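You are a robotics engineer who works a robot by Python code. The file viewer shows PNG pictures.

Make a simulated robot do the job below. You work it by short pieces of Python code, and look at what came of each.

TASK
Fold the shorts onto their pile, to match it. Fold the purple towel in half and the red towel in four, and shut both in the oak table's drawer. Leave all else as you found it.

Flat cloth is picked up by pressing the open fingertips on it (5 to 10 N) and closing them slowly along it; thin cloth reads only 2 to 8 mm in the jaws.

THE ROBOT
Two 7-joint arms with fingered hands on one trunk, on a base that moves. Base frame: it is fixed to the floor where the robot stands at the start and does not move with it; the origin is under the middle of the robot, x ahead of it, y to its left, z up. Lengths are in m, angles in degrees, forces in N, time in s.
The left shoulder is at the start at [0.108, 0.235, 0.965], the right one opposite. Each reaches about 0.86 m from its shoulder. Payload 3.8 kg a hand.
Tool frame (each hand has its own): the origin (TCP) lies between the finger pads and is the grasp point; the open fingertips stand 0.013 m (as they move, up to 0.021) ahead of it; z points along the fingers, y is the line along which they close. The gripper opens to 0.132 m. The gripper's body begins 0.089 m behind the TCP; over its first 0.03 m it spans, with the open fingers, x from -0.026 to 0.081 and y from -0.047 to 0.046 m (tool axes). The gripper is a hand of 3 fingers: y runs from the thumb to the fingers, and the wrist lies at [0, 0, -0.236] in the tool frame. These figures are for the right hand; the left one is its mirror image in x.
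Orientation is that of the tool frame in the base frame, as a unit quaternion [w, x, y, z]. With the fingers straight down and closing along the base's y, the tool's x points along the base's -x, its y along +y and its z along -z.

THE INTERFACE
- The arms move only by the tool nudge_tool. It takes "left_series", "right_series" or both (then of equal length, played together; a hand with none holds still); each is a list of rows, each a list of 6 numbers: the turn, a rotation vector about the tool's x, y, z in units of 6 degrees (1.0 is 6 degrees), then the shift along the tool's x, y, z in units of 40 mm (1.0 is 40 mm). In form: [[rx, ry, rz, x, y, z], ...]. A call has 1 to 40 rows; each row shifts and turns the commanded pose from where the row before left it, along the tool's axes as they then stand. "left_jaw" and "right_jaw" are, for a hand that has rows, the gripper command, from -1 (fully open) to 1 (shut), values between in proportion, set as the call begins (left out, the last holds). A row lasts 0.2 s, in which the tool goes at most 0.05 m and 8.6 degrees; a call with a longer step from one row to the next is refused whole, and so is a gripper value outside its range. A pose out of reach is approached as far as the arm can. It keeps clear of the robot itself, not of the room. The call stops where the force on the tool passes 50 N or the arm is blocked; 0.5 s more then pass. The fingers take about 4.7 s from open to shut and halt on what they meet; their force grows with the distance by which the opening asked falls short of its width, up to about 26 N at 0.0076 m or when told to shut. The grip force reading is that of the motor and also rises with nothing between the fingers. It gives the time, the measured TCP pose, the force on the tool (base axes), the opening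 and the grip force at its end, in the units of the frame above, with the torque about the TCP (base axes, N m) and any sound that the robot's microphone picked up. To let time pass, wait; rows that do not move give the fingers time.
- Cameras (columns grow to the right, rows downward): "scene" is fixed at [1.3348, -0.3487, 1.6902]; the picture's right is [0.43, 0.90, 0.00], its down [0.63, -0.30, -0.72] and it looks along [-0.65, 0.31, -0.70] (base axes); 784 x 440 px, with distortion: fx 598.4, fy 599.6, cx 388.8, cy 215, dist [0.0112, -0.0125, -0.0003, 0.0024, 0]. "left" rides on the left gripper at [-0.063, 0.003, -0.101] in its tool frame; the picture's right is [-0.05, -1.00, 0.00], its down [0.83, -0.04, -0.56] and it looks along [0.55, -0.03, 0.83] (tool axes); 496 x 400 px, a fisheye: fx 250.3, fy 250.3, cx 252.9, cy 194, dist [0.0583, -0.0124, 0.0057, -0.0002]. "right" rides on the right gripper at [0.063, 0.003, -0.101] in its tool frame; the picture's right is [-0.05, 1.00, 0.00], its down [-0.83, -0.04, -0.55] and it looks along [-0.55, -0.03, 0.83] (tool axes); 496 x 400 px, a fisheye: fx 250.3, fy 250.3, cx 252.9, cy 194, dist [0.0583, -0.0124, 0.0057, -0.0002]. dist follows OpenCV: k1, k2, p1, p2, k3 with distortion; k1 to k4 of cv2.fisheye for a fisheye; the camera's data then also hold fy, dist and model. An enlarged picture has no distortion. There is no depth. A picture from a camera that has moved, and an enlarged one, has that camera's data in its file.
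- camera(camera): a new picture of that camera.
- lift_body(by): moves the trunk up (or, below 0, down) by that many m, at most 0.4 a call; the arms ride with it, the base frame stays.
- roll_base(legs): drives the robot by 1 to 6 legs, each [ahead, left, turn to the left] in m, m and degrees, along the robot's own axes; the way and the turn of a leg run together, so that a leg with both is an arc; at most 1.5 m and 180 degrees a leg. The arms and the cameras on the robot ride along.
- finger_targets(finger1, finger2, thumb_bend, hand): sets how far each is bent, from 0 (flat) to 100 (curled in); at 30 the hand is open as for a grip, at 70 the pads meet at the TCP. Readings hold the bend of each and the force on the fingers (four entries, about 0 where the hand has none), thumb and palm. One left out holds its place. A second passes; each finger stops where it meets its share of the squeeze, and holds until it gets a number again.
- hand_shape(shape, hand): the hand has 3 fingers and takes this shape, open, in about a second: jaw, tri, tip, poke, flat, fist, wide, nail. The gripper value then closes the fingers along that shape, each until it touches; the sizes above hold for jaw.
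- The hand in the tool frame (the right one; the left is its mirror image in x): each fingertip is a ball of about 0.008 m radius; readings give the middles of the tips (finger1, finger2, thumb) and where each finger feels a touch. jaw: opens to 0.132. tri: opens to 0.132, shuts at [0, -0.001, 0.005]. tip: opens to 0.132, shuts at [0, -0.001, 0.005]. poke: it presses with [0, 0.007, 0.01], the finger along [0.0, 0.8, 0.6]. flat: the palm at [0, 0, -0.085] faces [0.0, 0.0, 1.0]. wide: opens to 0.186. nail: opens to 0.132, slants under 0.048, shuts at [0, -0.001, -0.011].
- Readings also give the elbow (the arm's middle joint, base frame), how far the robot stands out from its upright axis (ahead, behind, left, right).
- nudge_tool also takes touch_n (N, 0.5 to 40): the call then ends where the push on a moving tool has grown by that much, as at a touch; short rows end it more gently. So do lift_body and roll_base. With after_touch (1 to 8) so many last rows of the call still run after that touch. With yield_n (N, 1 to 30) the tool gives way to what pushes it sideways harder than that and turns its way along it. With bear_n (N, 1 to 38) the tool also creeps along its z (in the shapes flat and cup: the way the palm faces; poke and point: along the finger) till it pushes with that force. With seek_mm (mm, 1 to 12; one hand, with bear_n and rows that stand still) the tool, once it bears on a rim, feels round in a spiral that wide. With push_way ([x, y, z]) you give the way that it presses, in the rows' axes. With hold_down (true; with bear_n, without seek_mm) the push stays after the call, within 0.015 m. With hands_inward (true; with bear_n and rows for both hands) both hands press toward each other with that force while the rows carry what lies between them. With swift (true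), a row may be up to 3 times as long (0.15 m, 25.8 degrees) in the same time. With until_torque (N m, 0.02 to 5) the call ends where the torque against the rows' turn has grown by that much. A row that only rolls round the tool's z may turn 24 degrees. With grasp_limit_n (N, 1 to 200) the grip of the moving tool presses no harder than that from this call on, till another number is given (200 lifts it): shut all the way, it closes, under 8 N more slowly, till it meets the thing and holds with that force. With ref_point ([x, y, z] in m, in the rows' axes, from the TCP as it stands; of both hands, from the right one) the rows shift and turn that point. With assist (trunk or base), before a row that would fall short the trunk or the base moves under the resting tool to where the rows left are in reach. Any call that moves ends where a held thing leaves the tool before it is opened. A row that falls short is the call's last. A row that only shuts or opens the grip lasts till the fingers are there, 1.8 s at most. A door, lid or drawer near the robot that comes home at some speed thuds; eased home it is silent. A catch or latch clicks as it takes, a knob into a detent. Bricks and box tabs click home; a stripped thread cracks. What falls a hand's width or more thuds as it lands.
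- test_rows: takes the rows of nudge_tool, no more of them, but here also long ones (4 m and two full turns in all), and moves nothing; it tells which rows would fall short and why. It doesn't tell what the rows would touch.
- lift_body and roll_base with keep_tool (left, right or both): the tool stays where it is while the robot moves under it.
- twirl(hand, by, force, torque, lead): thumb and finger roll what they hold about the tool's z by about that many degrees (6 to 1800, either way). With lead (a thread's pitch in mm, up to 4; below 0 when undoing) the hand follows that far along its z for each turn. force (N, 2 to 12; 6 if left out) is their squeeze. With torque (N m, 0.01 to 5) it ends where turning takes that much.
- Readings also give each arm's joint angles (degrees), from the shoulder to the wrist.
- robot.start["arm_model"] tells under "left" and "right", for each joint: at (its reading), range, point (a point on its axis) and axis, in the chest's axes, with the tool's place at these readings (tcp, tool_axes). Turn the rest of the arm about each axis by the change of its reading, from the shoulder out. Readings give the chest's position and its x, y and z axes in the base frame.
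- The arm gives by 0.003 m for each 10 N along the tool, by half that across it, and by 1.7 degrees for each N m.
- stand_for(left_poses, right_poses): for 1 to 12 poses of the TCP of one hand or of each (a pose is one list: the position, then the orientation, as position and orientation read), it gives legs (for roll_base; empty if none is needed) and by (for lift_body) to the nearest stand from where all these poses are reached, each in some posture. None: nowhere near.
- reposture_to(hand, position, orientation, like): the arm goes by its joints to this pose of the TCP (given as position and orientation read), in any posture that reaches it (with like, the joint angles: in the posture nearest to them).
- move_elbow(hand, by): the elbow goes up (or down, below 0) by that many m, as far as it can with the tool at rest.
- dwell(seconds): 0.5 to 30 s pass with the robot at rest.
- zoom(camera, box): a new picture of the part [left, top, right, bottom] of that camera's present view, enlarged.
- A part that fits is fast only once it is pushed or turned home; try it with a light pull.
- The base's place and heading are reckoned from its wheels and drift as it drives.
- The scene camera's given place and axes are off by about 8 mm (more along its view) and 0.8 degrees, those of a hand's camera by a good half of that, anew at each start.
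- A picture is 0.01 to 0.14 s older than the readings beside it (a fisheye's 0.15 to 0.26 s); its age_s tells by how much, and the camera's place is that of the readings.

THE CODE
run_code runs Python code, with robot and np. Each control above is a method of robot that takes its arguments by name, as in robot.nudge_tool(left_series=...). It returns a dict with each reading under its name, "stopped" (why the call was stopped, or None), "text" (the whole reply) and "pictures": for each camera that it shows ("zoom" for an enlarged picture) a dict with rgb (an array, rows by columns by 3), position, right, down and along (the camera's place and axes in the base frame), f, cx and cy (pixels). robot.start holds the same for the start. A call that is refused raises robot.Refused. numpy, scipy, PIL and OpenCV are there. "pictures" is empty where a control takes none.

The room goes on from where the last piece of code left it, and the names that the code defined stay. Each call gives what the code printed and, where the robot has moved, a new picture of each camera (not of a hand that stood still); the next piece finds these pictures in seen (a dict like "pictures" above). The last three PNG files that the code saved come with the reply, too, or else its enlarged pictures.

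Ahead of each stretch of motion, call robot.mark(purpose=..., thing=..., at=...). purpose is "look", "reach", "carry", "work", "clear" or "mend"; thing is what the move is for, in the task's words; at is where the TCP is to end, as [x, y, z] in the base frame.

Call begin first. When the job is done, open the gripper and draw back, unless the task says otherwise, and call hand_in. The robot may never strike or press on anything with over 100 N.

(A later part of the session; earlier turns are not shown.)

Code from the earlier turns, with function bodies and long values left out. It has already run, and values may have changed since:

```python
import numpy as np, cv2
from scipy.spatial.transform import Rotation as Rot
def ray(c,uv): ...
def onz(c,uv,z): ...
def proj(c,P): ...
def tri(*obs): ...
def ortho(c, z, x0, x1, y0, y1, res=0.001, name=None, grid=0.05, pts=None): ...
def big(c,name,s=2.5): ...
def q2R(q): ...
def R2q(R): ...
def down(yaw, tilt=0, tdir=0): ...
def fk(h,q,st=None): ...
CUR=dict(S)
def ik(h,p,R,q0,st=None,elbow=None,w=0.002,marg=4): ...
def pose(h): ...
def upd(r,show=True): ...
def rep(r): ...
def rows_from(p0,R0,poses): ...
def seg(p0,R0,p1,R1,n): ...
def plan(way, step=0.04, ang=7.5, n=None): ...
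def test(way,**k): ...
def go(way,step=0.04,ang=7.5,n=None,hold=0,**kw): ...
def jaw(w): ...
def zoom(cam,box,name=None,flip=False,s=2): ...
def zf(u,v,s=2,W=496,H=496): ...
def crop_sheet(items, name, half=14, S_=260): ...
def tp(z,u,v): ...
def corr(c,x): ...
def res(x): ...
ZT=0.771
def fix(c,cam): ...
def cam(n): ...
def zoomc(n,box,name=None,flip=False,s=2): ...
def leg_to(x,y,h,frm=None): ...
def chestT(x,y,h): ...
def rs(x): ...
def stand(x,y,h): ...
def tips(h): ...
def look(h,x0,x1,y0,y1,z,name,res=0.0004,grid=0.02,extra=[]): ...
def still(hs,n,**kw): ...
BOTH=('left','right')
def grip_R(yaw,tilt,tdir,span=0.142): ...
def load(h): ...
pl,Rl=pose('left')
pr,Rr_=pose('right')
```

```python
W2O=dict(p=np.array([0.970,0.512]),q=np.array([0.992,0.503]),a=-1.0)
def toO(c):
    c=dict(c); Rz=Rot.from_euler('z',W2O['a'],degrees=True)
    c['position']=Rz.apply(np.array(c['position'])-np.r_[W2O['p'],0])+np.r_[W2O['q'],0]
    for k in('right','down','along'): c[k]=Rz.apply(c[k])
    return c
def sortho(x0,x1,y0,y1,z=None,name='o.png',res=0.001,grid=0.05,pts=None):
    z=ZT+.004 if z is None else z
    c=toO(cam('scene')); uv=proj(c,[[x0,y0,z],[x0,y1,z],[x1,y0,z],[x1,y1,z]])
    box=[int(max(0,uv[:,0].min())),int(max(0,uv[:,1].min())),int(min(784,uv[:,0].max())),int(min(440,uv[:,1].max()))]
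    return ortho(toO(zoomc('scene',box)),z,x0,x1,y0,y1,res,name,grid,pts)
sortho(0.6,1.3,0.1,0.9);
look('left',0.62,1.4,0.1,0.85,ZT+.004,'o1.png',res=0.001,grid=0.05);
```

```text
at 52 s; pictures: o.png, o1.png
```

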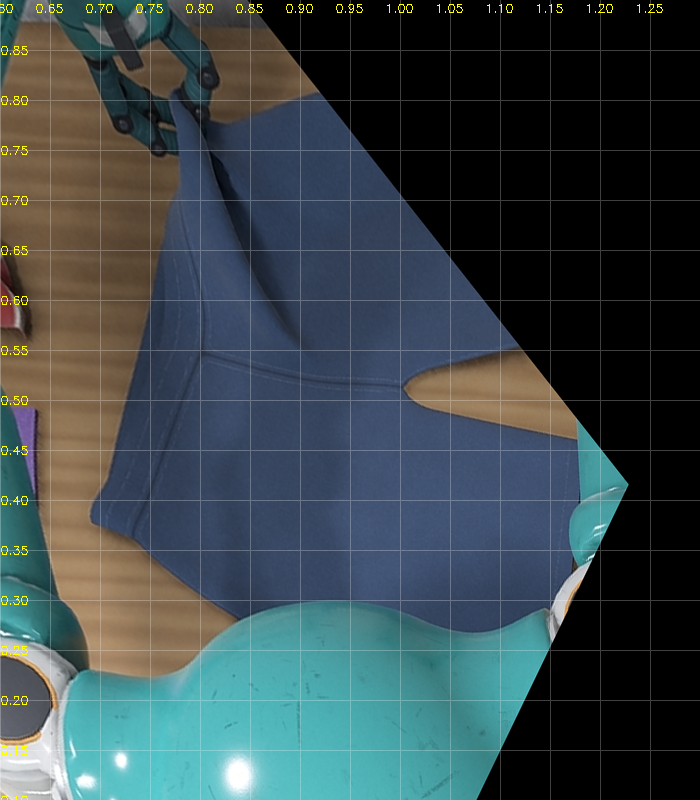

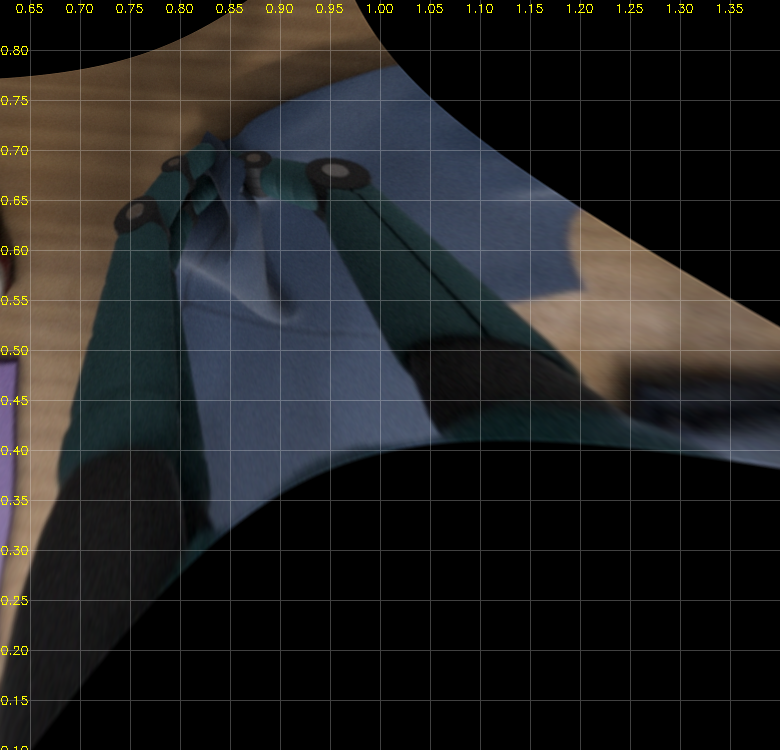

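```python
def arc(p0,p1,h,ts):
    return [np.array(p0)+(np.array(p1)-np.array(p0))*(1-np.cos(np.pi*t))/2+np.array([0,0,h*np.sin(np.pi*t)]) for t in ts]
ts=[0.2,0.3,0.4,0.5,0.57]
aL=arc([0.812,0.72,0.778],[0.808,0.30,0.79],0.178,ts); aR=arc([1.096,0.787,0.79],[1.07,0.215,0.80],0.235,ts)
tl=[17,21,25,28,30]; yl=[196,192,187,182,178]; yr=[182,182,181,180,180]
way={'left':[(p,down(y,t,90)) for p,t,y in zip(aL,tl,yl)],'right':[(p,down(y,t+3,90)) for p,t,y in zip(aR,tl,yr)]}
print([round(float(np.linalg.norm(a-b)),3) for a,b in zip(aL,aR)],aL[-1],aR[-1])
t=test(way,step=0.025)
stB=stand(1.04,-0.18,82)
for h in BOTH: print(ik(h,*way[h][-1],np.array(CUR[h+'_joint angles']),stB))
if 'every row' in t['text']:
    robot.mark(purpose='work',thing='shorts',at=aR[-1].tolist())
    r=go(way,step=0.025)
    zoom('scene',[500,100,784,440],'z3.png',s=1.5)
```

```text
[0.29, 0.288, 0.284, 0.281, 0.28] [0.80956371 0.46418992 0.95902204] [1.08016414 0.43861103 1.02543116]
every row is in reach
left fingertips at the last pose, as now bent (base frame): [[0.814, 0.476, 0.963], [0.809, 0.455, 0.952], [0.828, 0.466, 0.956]]
right fingertips at the last pose, as now bent (base frame): [[1.067, 0.43, 1.017], [1.077, 0.452, 1.026], [1.089, 0.44, 1.024]]
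(array([123.4,  88. , -58.3, 103.3, -96. ,  92.6, -40. ]), 0.0, 0.0, array([0.593, 0.173, 1.052]))
(array([ 141.3,   34.8,  -58.2,   76.1,   72.6, -101.4,  -29.4]), 0.0, 0.0, array([1.322, 0.196, 1.09 ]))
t 56.1 stopped=None base=[1.0387, -0.017, 97.7] chest=[1.03, 0.0452, 0.9658]
 l p=[0.8101, 0.4651, 0.9586] F=[0.0, 0.2, -0.4] w=0.0099 g=25.4 q=[126.6, 76.5, -50.8, 123.9, -90.0, 99.7, -22.6] el=[0.548, 0.2558, 1.0549]
 r p=[1.0811, 0.439, 1.0251] F=[-0.3, -0.1, -0.6] w=0.0053 g=11.9 q=[151.1, 63.3, -62.2, 121.6, 99.6, -109.8, 8.8] el=[1.3602, 0.378, 1.1431]
 extra {"left joints allow a turn about the tool's z of": [150.0, -190.0], "right joints allow a turn about the tool's z of": [160.0, -180.0], 'stops so far': 1}
at 56 s; pictures: scene, right, left, z3.png
```

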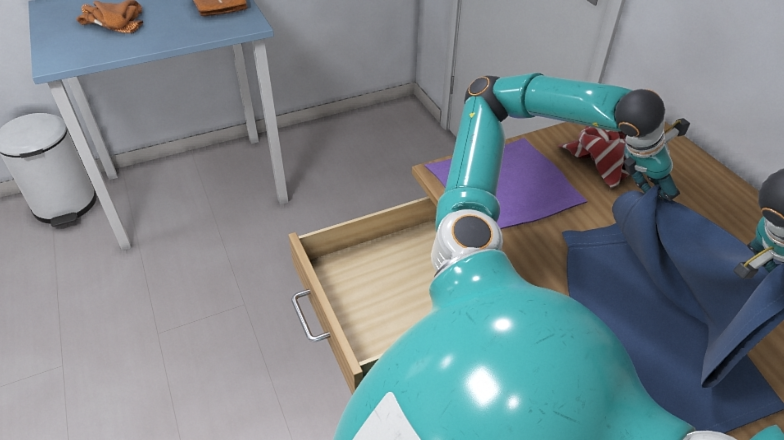

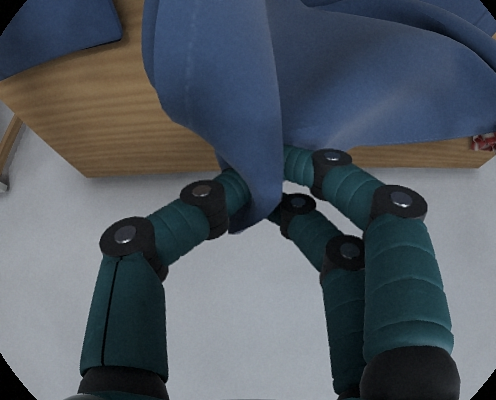

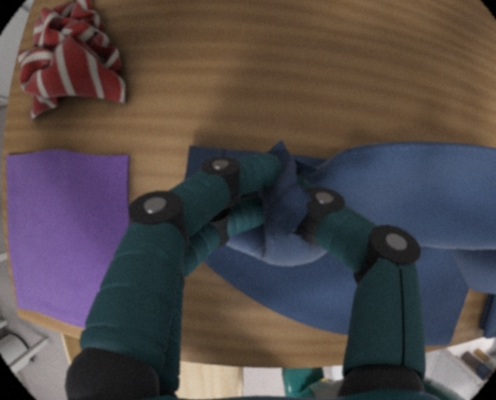

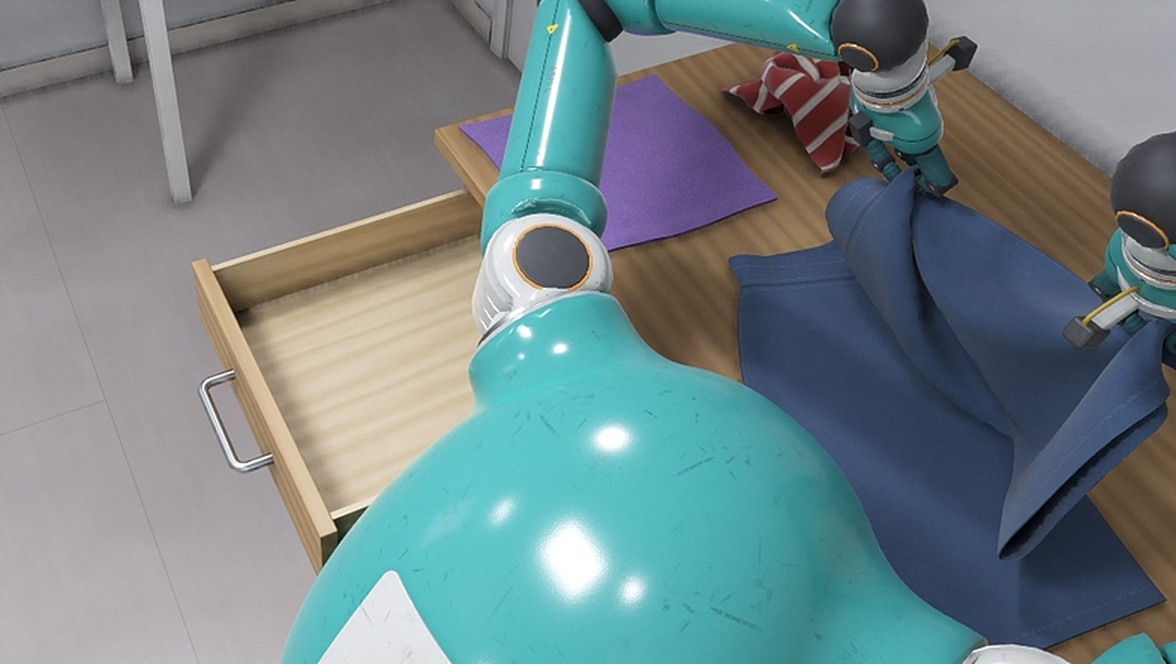

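```python
sc=toO(cam('scene'))
d=ray(sc,(702,387))[0]
for z in(0.79,0.82,0.85,0.88,0.91):
    p=onz(sc,(702,387),z)[0]; print(p.round(3),np.linalg.norm(p-pose('right')[0]).round(3),proj(cam('left'),p).round(0),proj(cam('right'),p).round(0))
zoom('left',[330,150,496,340],'z1.png')
look('left',0.62,1.3,0.1,0.75,ZT+.004,'o1.png',res=0.001,grid=0.05);
for b in((1.04,-0.19,82),(1.0,-0.25,72),(1.04,-0.19,70)):
  st=stand(*b)
  for y,z in((0.42,0.96),(0.33,0.88),(0.26,0.83),(0.215,0.81)):
    out=[]
    for h,p in(('left',[0.81,max(y+.07,.3),z-.04]),('right',[1.075,y,z])):
        best=None
        for t in range(15,95,10):
            q,e,ea,el=ik(h,np.array(p),down(180,t,90),np.array(CUR[h+'_joint angles']),st)
            if e<0.002: best=(t,el.tolist())
        out.append(best)
    print(b,y,z,out)
```

```text
[1.1   0.348 0.79 ] 0.253 [[452. 263.]] [[219. -89.]]
[1.109 0.325 0.82 ] 0.236 [[466. 284.]] [[ 202. -111.]]
[1.117 0.301 0.85 ] 0.226 [[480. 306.]] [[ 179. -140.]]
[1.125 0.278 0.88 ] 0.221 [[493. 330.]] [[ 146. -177.]]
[1.133 0.254 0.91 ] 0.224 [[506. 354.]] [[-10000. -10000.]]
(1.04, -0.19, 82) 0.42 0.96 [(75, [0.549, 0.118, 1.011]), (85, [1.359, 0.184, 1.075])]
(1.04, -0.19, 82) 0.33 0.88 [(55, [0.535, 0.099, 0.926]), (85, [1.294, 0.191, 1.08])]
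(1.04, -0.19, 82) 0.26 0.83 [(25, [0.543, 0.099, 1.034]), (85, [1.138, 0.135, 1.121])]
(1.04, -0.19, 82) 0.215 0.81 [(15, [0.545, 0.104, 1.03]), (85, [1.078, 0.099, 1.106])]
(1.0, -0.25, 72) 0.42 0.96 [(75, [0.554, 0.114, 1.029]), (85, [1.347, 0.082, 1.052])]
(1.0, -0.25, 72) 0.33 0.88 [(65, [0.539, 0.092, 1.024]), (85, [1.344, 0.087, 1.031])]
(1.0, -0.25, 72) 0.26 0.83 [(45, [0.537, 0.076, 1.041]), (85, [1.312, 0.097, 1.018])]
(1.0, -0.25, 72) 0.215 0.81 [(35, [0.535, 0.075, 1.04]), (85, [1.362, 0.062, 0.845])]
(1.04, -0.19, 70) 0.42 0.96 [(75, [0.576, 0.105, 1.081]), (85, [1.355, 0.135, 1.073])]
(1.04, -0.19, 70) 0.33 0.88 [(35, [0.566, 0.095, 1.064]), (85, [1.328, 0.145, 1.052])]
(1.04, -0.19, 70) 0.26 0.83 [(15, [0.567, 0.1, 1.063]), (85, [1.224, 0.128, 1.088])]
(1.04, -0.19, 70) 0.215 0.81 [(15, [0.648, 0.078, 1.189]), (85, [1.141, 0.09, 1.101])]
at 58 s; pictures: z1.png, o1.png
```

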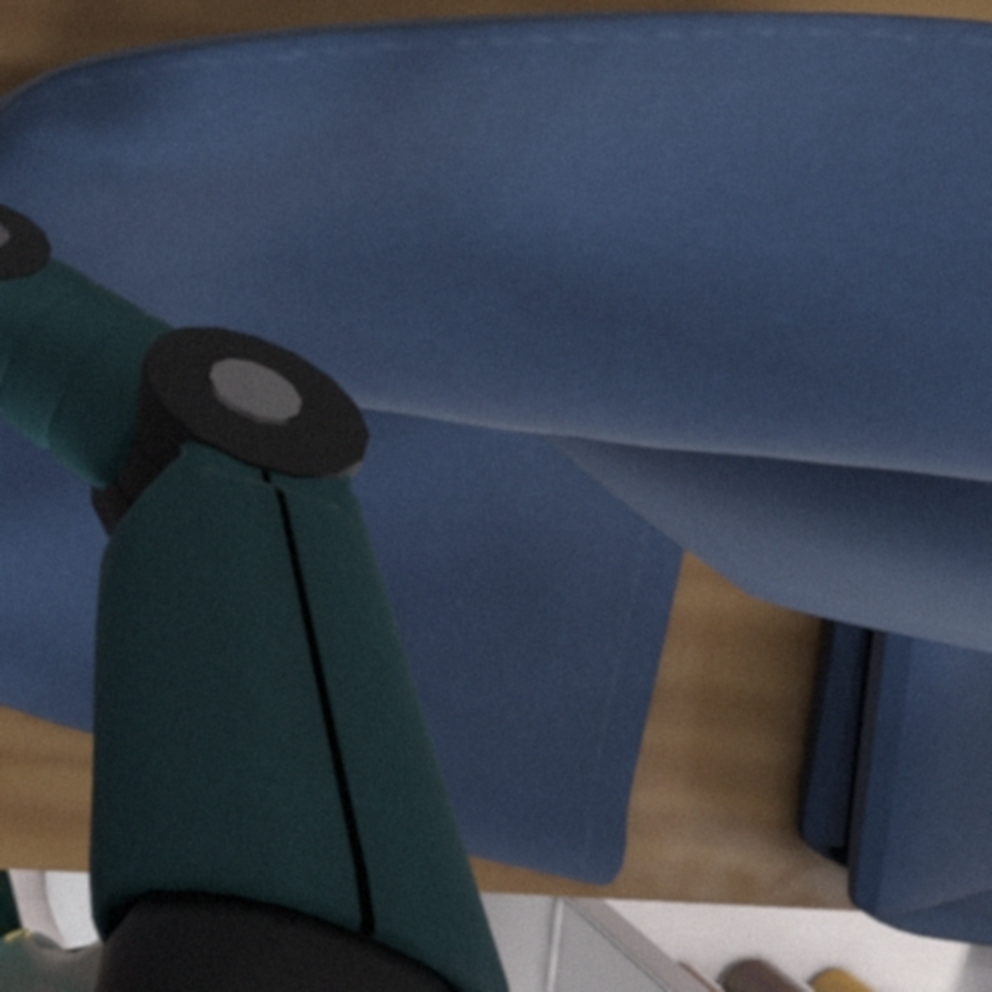

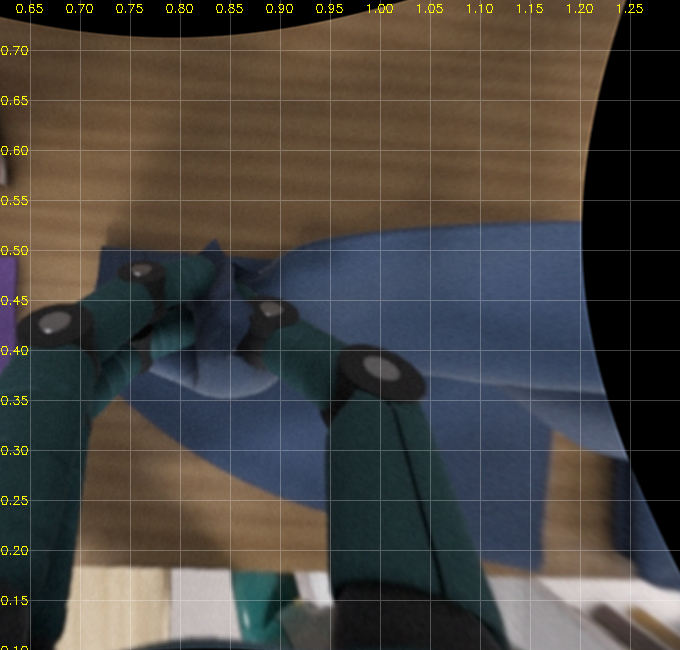

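```python
w=[(1.045,-0.16,86),(1.02,-0.22,78)]
legs=[leg_to(*w[0]),leg_to(*w[1],frm=w[0])]; print(legs)
robot.mark(purpose='work',thing='shorts',at=CUR['right_position'])
r=upd(robot.roll_base(legs=legs,keep_tool='both'))
way={'left':[([0.812,0.46,0.955],down(178,68,90))],'right':[([1.083,0.435,1.02],down(180,88,90))]}
t=test(way,ang=5)
if 'every row' in t['text'] and not r['stopped']:
    r=go(way,ang=5)
zoom('scene',[500,100,784,440],'z3.png',s=1.5);
```

```text
[[-0.1433778303688413, -0.0016831728805976665, -11.700000000000003], [-0.06294653148265796, 0.016419650308309636, -8.0]]
t 63.3 stopped=None base=[1.0181, -0.2142, 78.0] chest=[1.0324, -0.1531, 0.9659]
 l p=[0.8092, 0.4662, 0.9584] F=[0.5, 0.0, -0.4] w=0.0093 g=25.7 q=[119.7, 86.9, -54.3, 98.3, -99.1, 94.5, -41.1] el=[0.5988, 0.173, 1.042]
 r p=[1.0792, 0.4418, 1.0256] F=[-0.1, 0.0, -0.7] w=0.0053 g=11.5 q=[147.9, 30.8, -70.0, 61.9, 80.5, -90.0, -38.6] el=[1.2951, 0.1361, 1.1151]
 extra {'stops so far': 1}
every row is in reach
left fingertips at the last pose, as now bent (base frame): [[0.816, 0.466, 0.966], [0.811, 0.456, 0.944], [0.829, 0.462, 0.954]]
right fingertips at the last pose, as now bent (base frame): [[1.067, 0.437, 1.008], [1.078, 0.442, 1.032], [1.09, 0.436, 1.02]]
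t 66.5 stopped=None base=[1.018, -0.2144, 78.0] chest=[1.032, -0.1537, 0.9669]
 l p=[0.8118, 0.4603, 0.9551] F=[-0.1, -0.1, -0.1] w=0.0089 g=26.1 q=[103.0, 101.9, -55.2, 131.0, -140.2, 70.5, -10.5] el=[0.544, 0.1079, 1.0359]
 r p=[1.0824, 0.4351, 1.0205] F=[-0.1, 0.2, -0.7] w=0.0051 g=11.3 q=[137.2, 42.7, -84.6, 110.1, 15.5, -83.6, 7.9] el=[1.3728, 0.138, 1.0629]
 extra {"left joints allow a turn about the tool's z of": [160.0, -230.0], "right joints allow a turn about the tool's z of": [260.0, -210.0], 'stops so far': 1}
at 67 s; pictures: scene, right, left, z3.png
```

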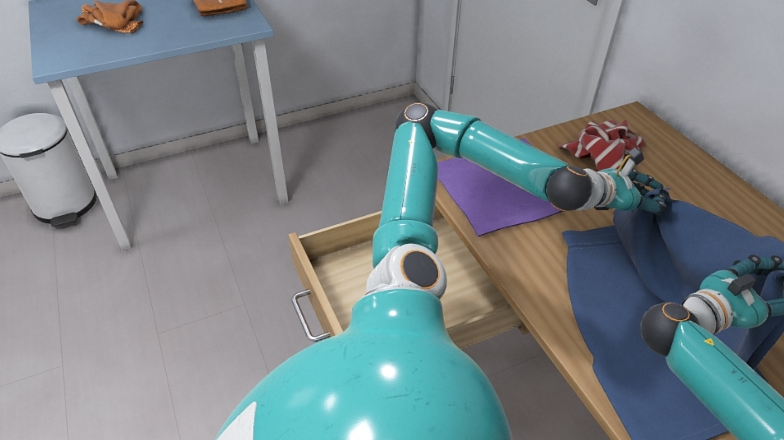

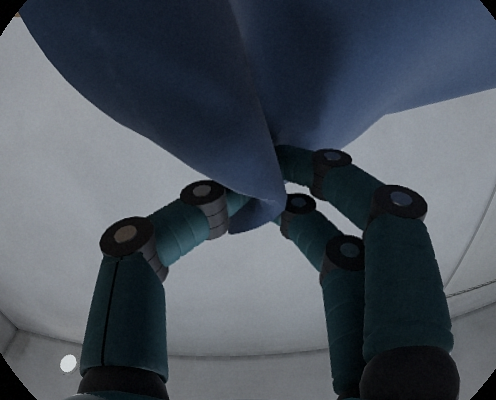

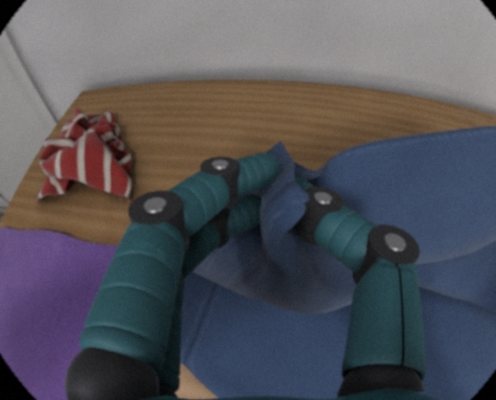

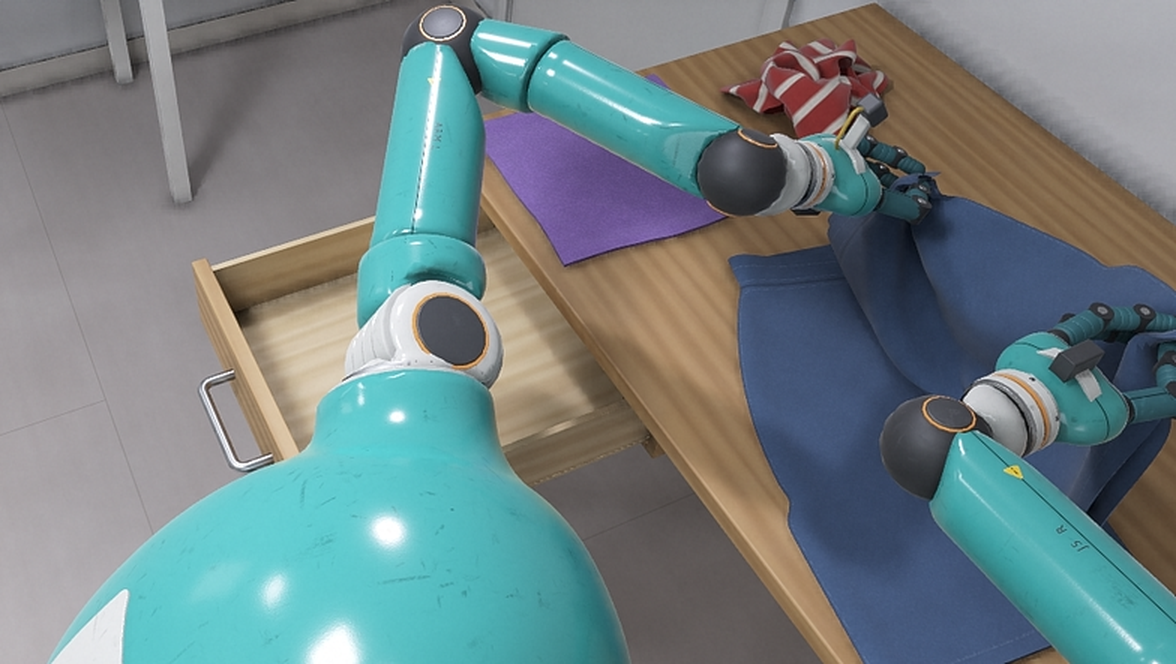

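```python
zoom('scene',[660,280,784,420],'z3.png',s=1.5); zoom('left',[350,200,496,400],'z1.png')
print(onz(sc,[(725,380),(740,365),(718,345)],0.785))
```

```text
[[1.10617291 0.39808463 0.785     ]
 [1.09619813 0.44533021 0.785     ]
 [1.04964283 0.44353229 0.785     ]]
at 67 s; pictures: z3.png, z1.png
```

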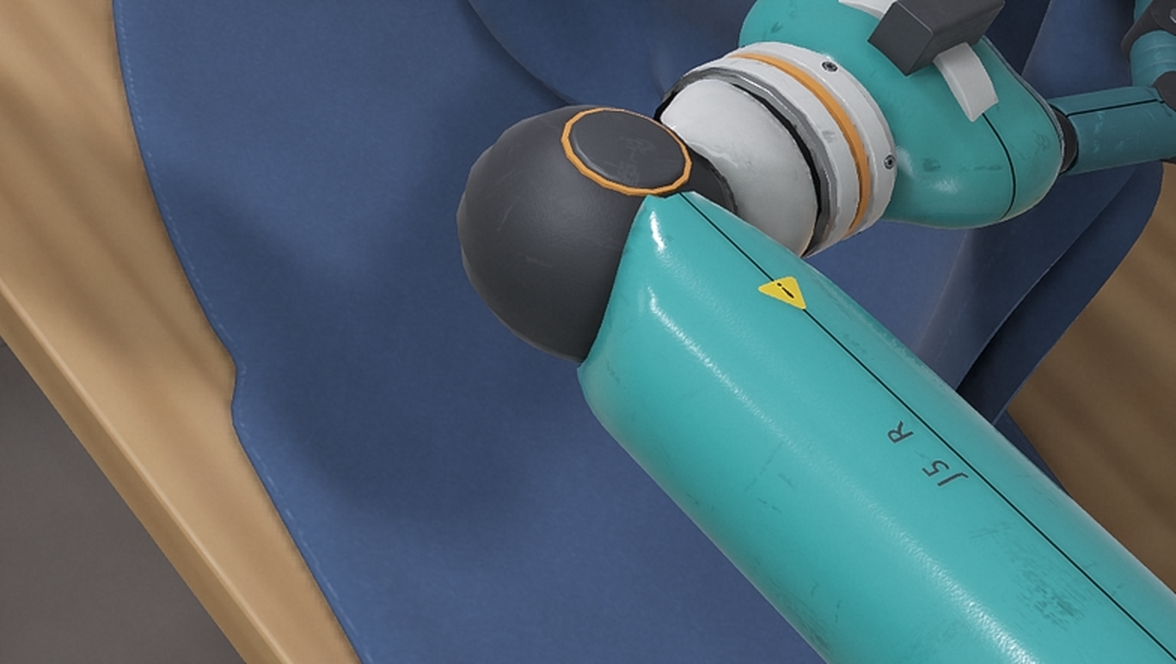

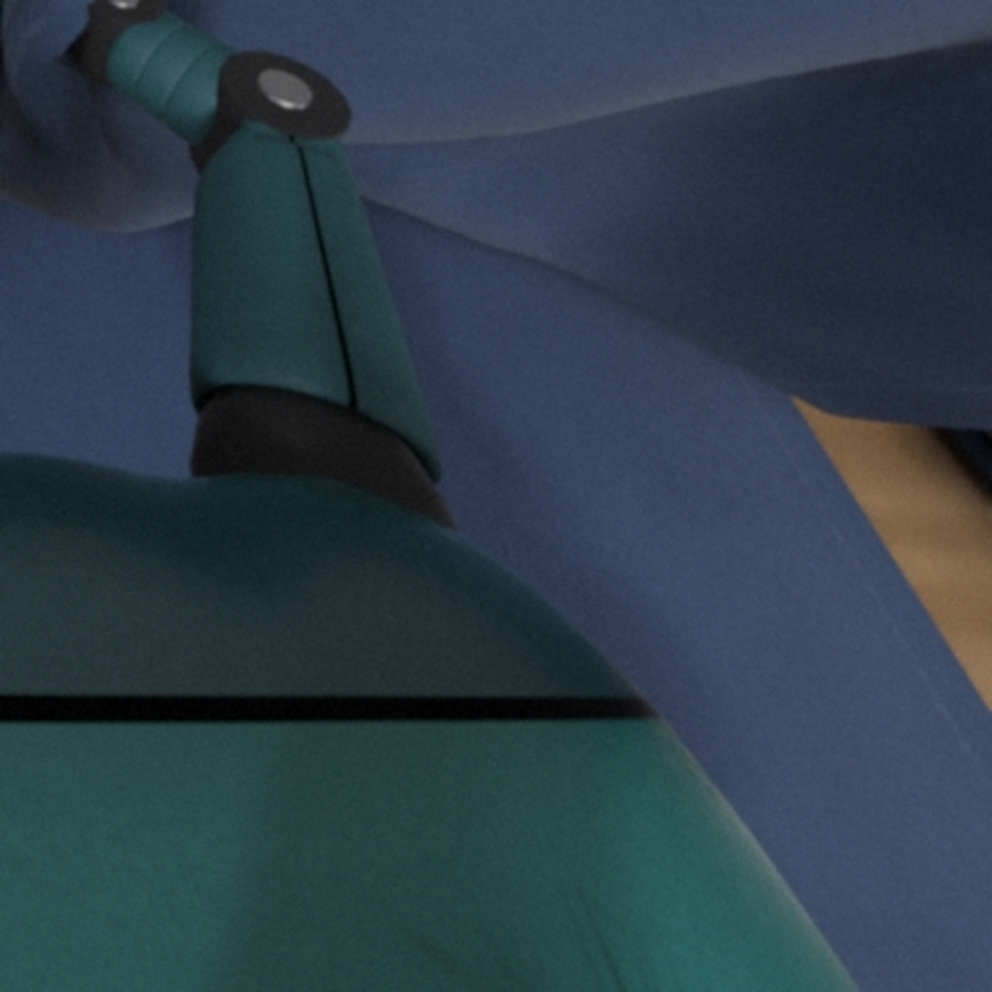

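```python
way={'left':[([0.812,0.495,0.957],down(178,68,90)),([0.812,0.48,0.94],down(178,68,90)),([0.81,0.425,0.915],down(176,62,90))],
     'right':[([1.087,0.505,1.022],down(180,90,90)),([1.089,0.485,0.985],down(180,90,90)),([1.085,0.39,0.945],down(180,82,90))]}
t=test(way,step=0.02)
if 'every row' in t['text']:
    robot.mark(purpose='work',thing='shorts',at=[1.085,0.39,0.945])
    r=go(way,step=0.02)
zoom('scene',[560,180,784,440],'z3.png',s=1.5);
```

```text
every row is in reach
left fingertips at the last pose, as now bent (base frame): [[0.814, 0.433, 0.924], [0.809, 0.42, 0.904], [0.827, 0.427, 0.913]]
right fingertips at the last pose, as now bent (base frame): [[1.071, 0.391, 0.932], [1.081, 0.398, 0.955], [1.093, 0.392, 0.944]]
t 69.8 stopped=None base=[1.018, -0.2144, 78.0] chest=[1.0321, -0.1533, 0.9661]
 l p=[0.81, 0.4251, 0.915] F=[0.1, 0.1, -0.2] w=0.0089 g=25.5 q=[99.6, 104.5, -54.8, 137.1, -137.3, 72.4, -9.1] el=[0.537, 0.096, 1.038]
 r p=[1.0854, 0.3896, 0.9446] F=[-0.2, 0.5, -0.6] w=0.0051 g=11.7 q=[131.6, 42.2, -86.0, 120.1, 14.7, -92.2, 11.3] el=[1.378, 0.1441, 1.031]
 extra {"left joints allow a turn about the tool's z of": [160.0, -180.0], "right joints allow a turn about the tool's z of": [260.0, -220.0], 'stops so far': 1}
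at 70 s; pictures: scene, right, left, z3.png
```

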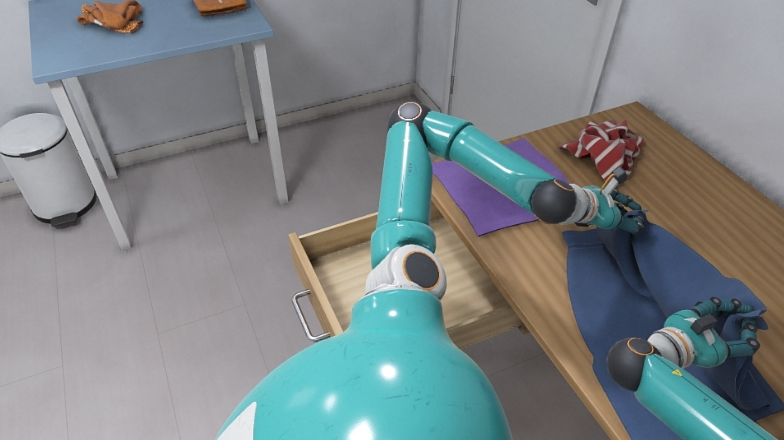

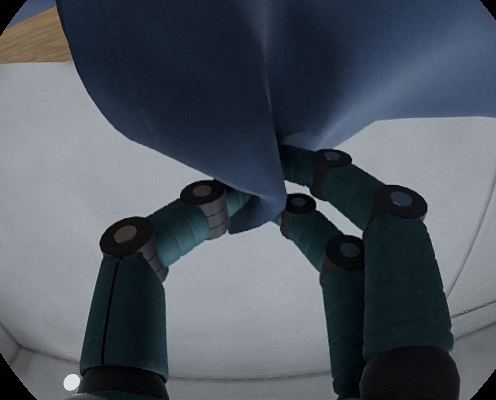

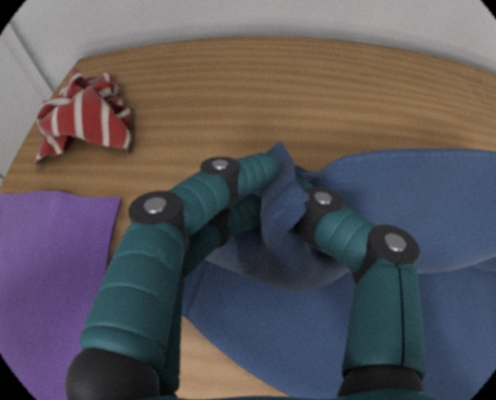

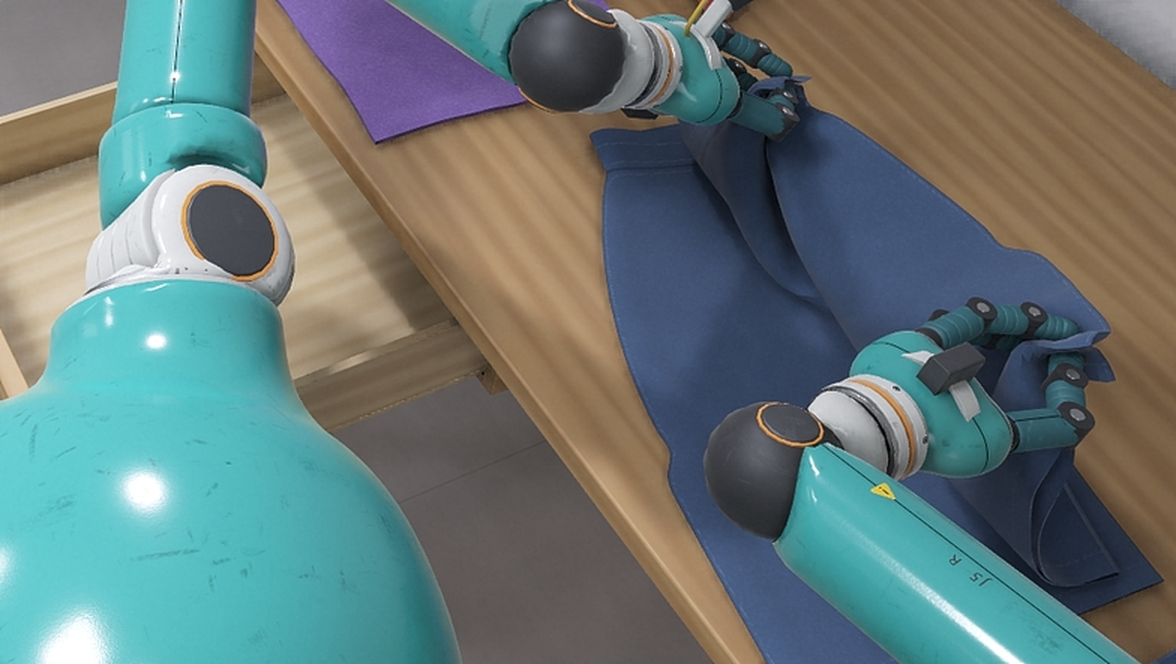

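```python
way={'left':[([0.811,0.375,0.885],down(172,55,90)),([0.812,0.33,0.845],down(168,46,90)),([0.813,0.295,0.812],down(166,38,90))],
     'right':[([1.087,0.31,0.91],down(180,72,90)),([1.088,0.25,0.868],down(180,60,90)),([1.088,0.205,0.83],down(178,48,90))]}
t=test(way,step=0.02)
if 'every row' in t['text']:
    robot.mark(purpose='work',thing='shorts',at=[1.088,0.205,0.83])
    r=go(way,step=0.02)
    zoom('scene',[520,180,784,440],'z3.png',s=1.5);
```

```text
every row is in reach
left fingertips at the last pose, as now bent (base frame): [[0.819, 0.305, 0.817], [0.81, 0.286, 0.805], [0.83, 0.293, 0.808]]
right fingertips at the last pose, as now bent (base frame): [[1.074, 0.199, 0.819], [1.084, 0.218, 0.834], [1.096, 0.206, 0.828]]
t 75.5 stopped=None base=[1.018, -0.2144, 78.0] chest=[1.0321, -0.1533, 0.9656]
 l p=[0.8147, 0.2958, 0.812] F=[0.0, 0.4, 0.1] w=0.0072 g=25.5 q=[-18.8, 111.2, 59.2, 144.3, -116.0, 73.9, -15.6] el=[0.531, 0.067, 1.0509]
 r p=[1.0876, 0.2045, 0.83] F=[0.0, 0.4, -0.1] w=0.0051 g=12.0 q=[136.2, 39.2, -83.3, 142.0, 55.5, -101.5, 31.8] el=[1.3561, 0.147, 1.0528]
 extra {"left joints allow a turn about the tool's z of": [150.0, -180.0], "right joints allow a turn about the tool's z of": [150.0, -220.0], 'stops so far': 1}
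at 76 s; pictures: scene, right, left, z3.png
```

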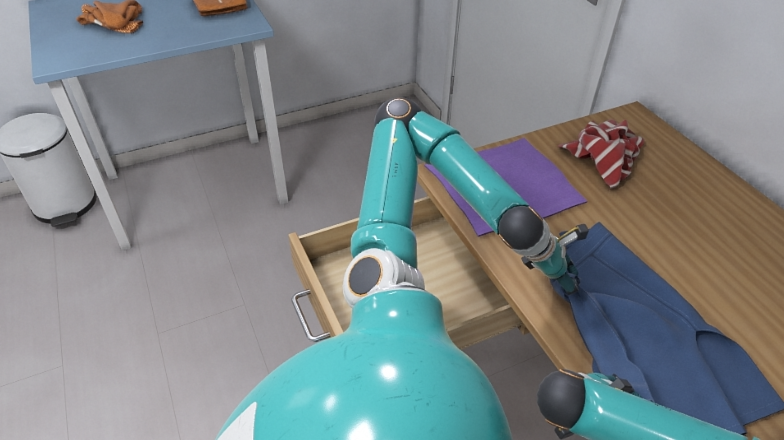

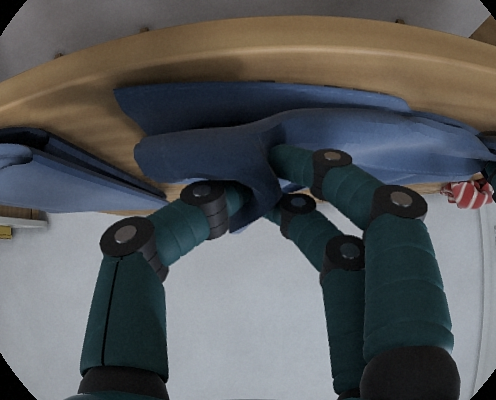

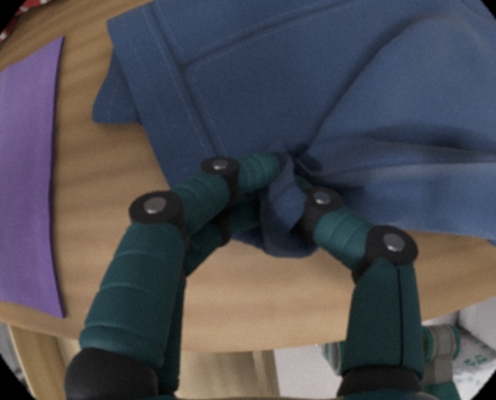

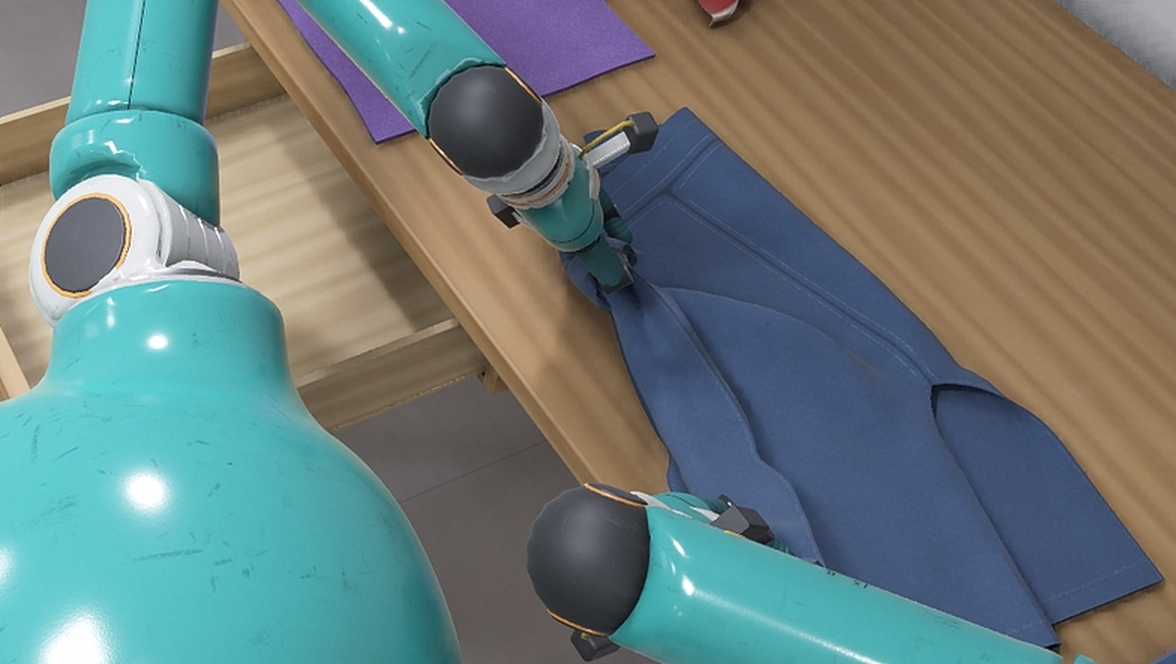

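```python
sortho(0.6,1.3,0.1,0.65,res=0.0006,z=ZT+.008,pts=[pose('left')[0],pose('right')[0]]);
look('left',0.55,1.2,0.1,0.6,ZT+.008,'o1.png',res=0.0006,grid=0.05,extra=[pose('left')[0]]);
zoom('right',[90,50,496,260],'z1.png',True,2.2);
```

```text
at 76 s; pictures: o.png, o1.png, z1.png
```

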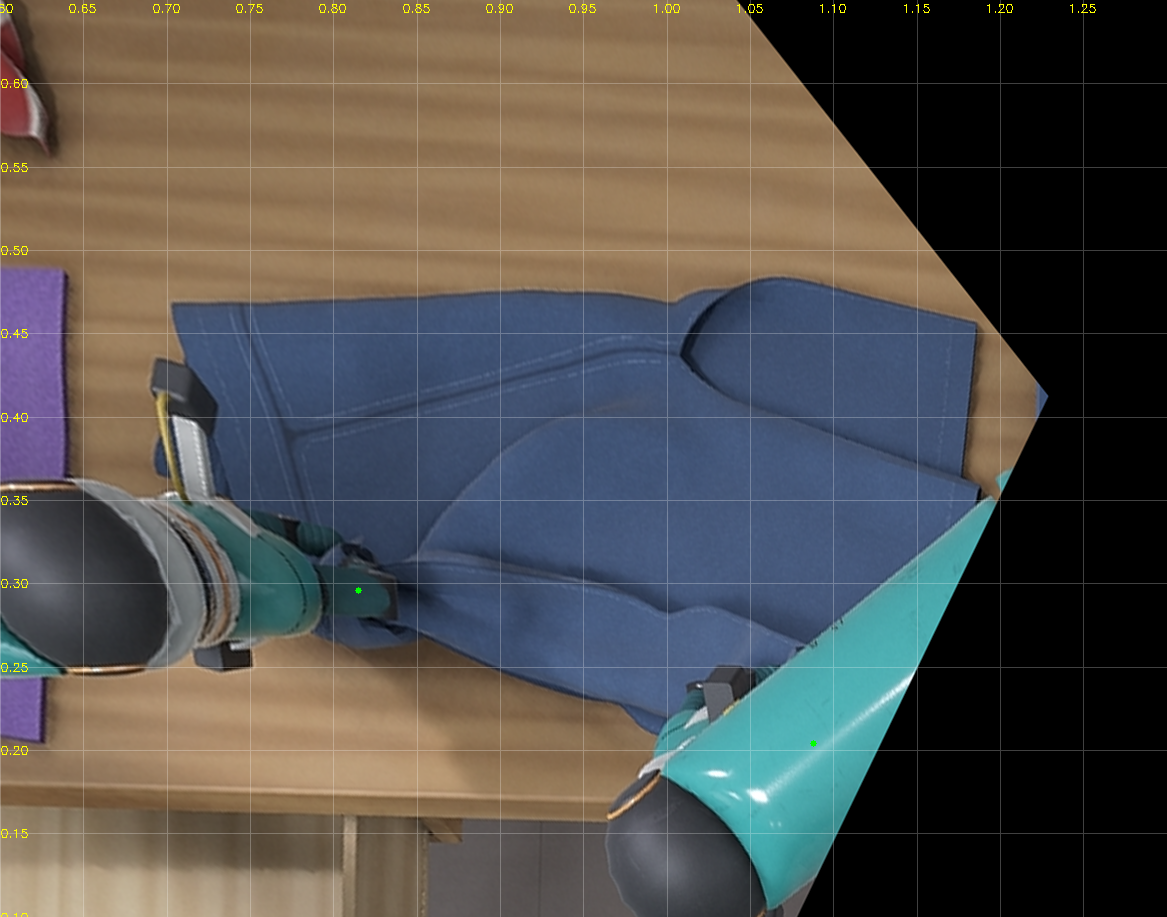

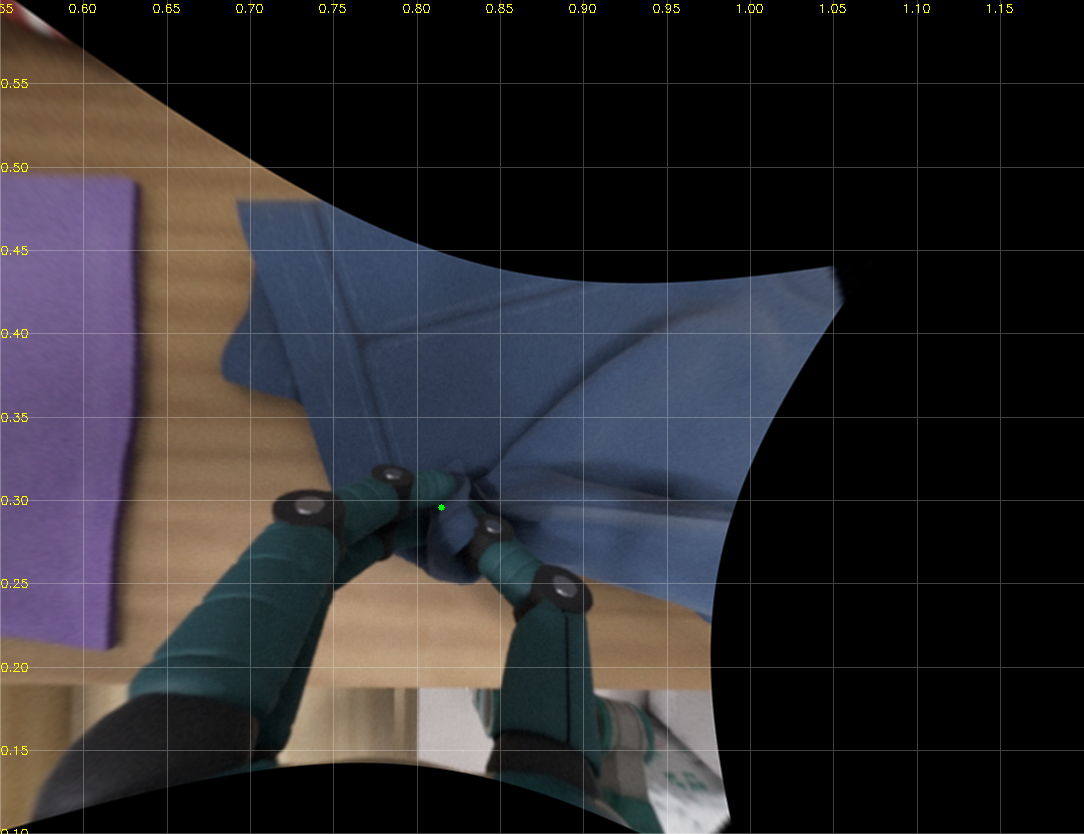

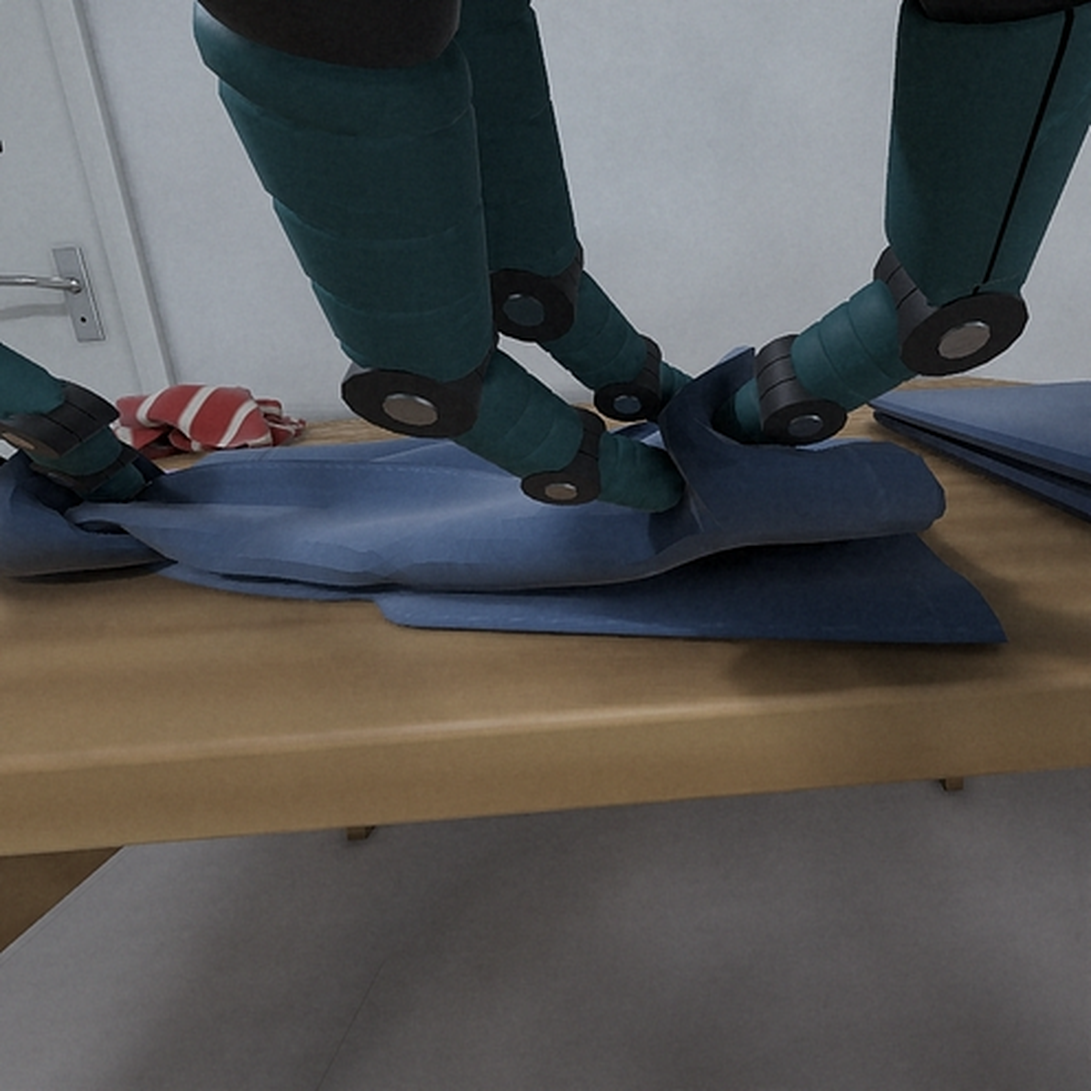

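```python
way={'left':[([0.812,0.335,0.86],down(170,48,90)),([0.811,0.40,0.915],down(174,60,90)),([0.81,0.47,0.945],down(177,68,90)),([0.808,0.535,0.95],down(178,76,90))],
     'right':[([1.088,0.255,0.89],down(180,62,90)),([1.087,0.34,0.97],down(180,78,90)),([1.087,0.43,1.02],down(180,88,90)),([1.087,0.52,1.025],down(180,92,90))]}
t=test(way,step=0.025)
if 'every row' in t['text']:
    robot.mark(purpose='mend',thing='shorts',at=[1.087,0.52,1.025])
    r=go(way,step=0.025)
    zoom('scene',[520,150,784,440],'z3.png',s=1.5);sortho(0.6,1.3,0.1,0.75,res=0.0007,z=ZT+.008);
```

```text
every row is in reach
left fingertips at the last pose, as now bent (base frame): [[0.811, 0.541, 0.962], [0.807, 0.534, 0.939], [0.825, 0.538, 0.95]]
right fingertips at the last pose, as now bent (base frame): [[1.074, 0.524, 1.013], [1.085, 0.527, 1.037], [1.097, 0.522, 1.025]]
t 79.6 stopped=None base=[1.018, -0.2143, 78.0] chest=[1.0322, -0.1534, 0.9657]
 l p=[0.8078, 0.535, 0.9505] F=[0.2, -0.2, -0.2] w=0.0065 g=25.7 q=[-39.7, 124.3, 74.2, 110.4, -156.6, 55.8, 2.5] el=[0.578, 0.122, 1.0598]
 r p=[1.0886, 0.5201, 1.0247] F=[-0.3, 0.4, -0.9] w=0.0051 g=11.6 q=[140.2, 38.4, -93.8, 91.0, 11.2, -68.3, 13.6] el=[1.347, 0.1439, 1.0689]
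 extra {"left joints allow a turn about the tool's z of": [210.0, -170.0], "right joints allow a turn about the tool's z of": [260.0, -220.0], 'stops so far': 1}
at 80 s; pictures: scene, right, left, z3.png, o.png
```

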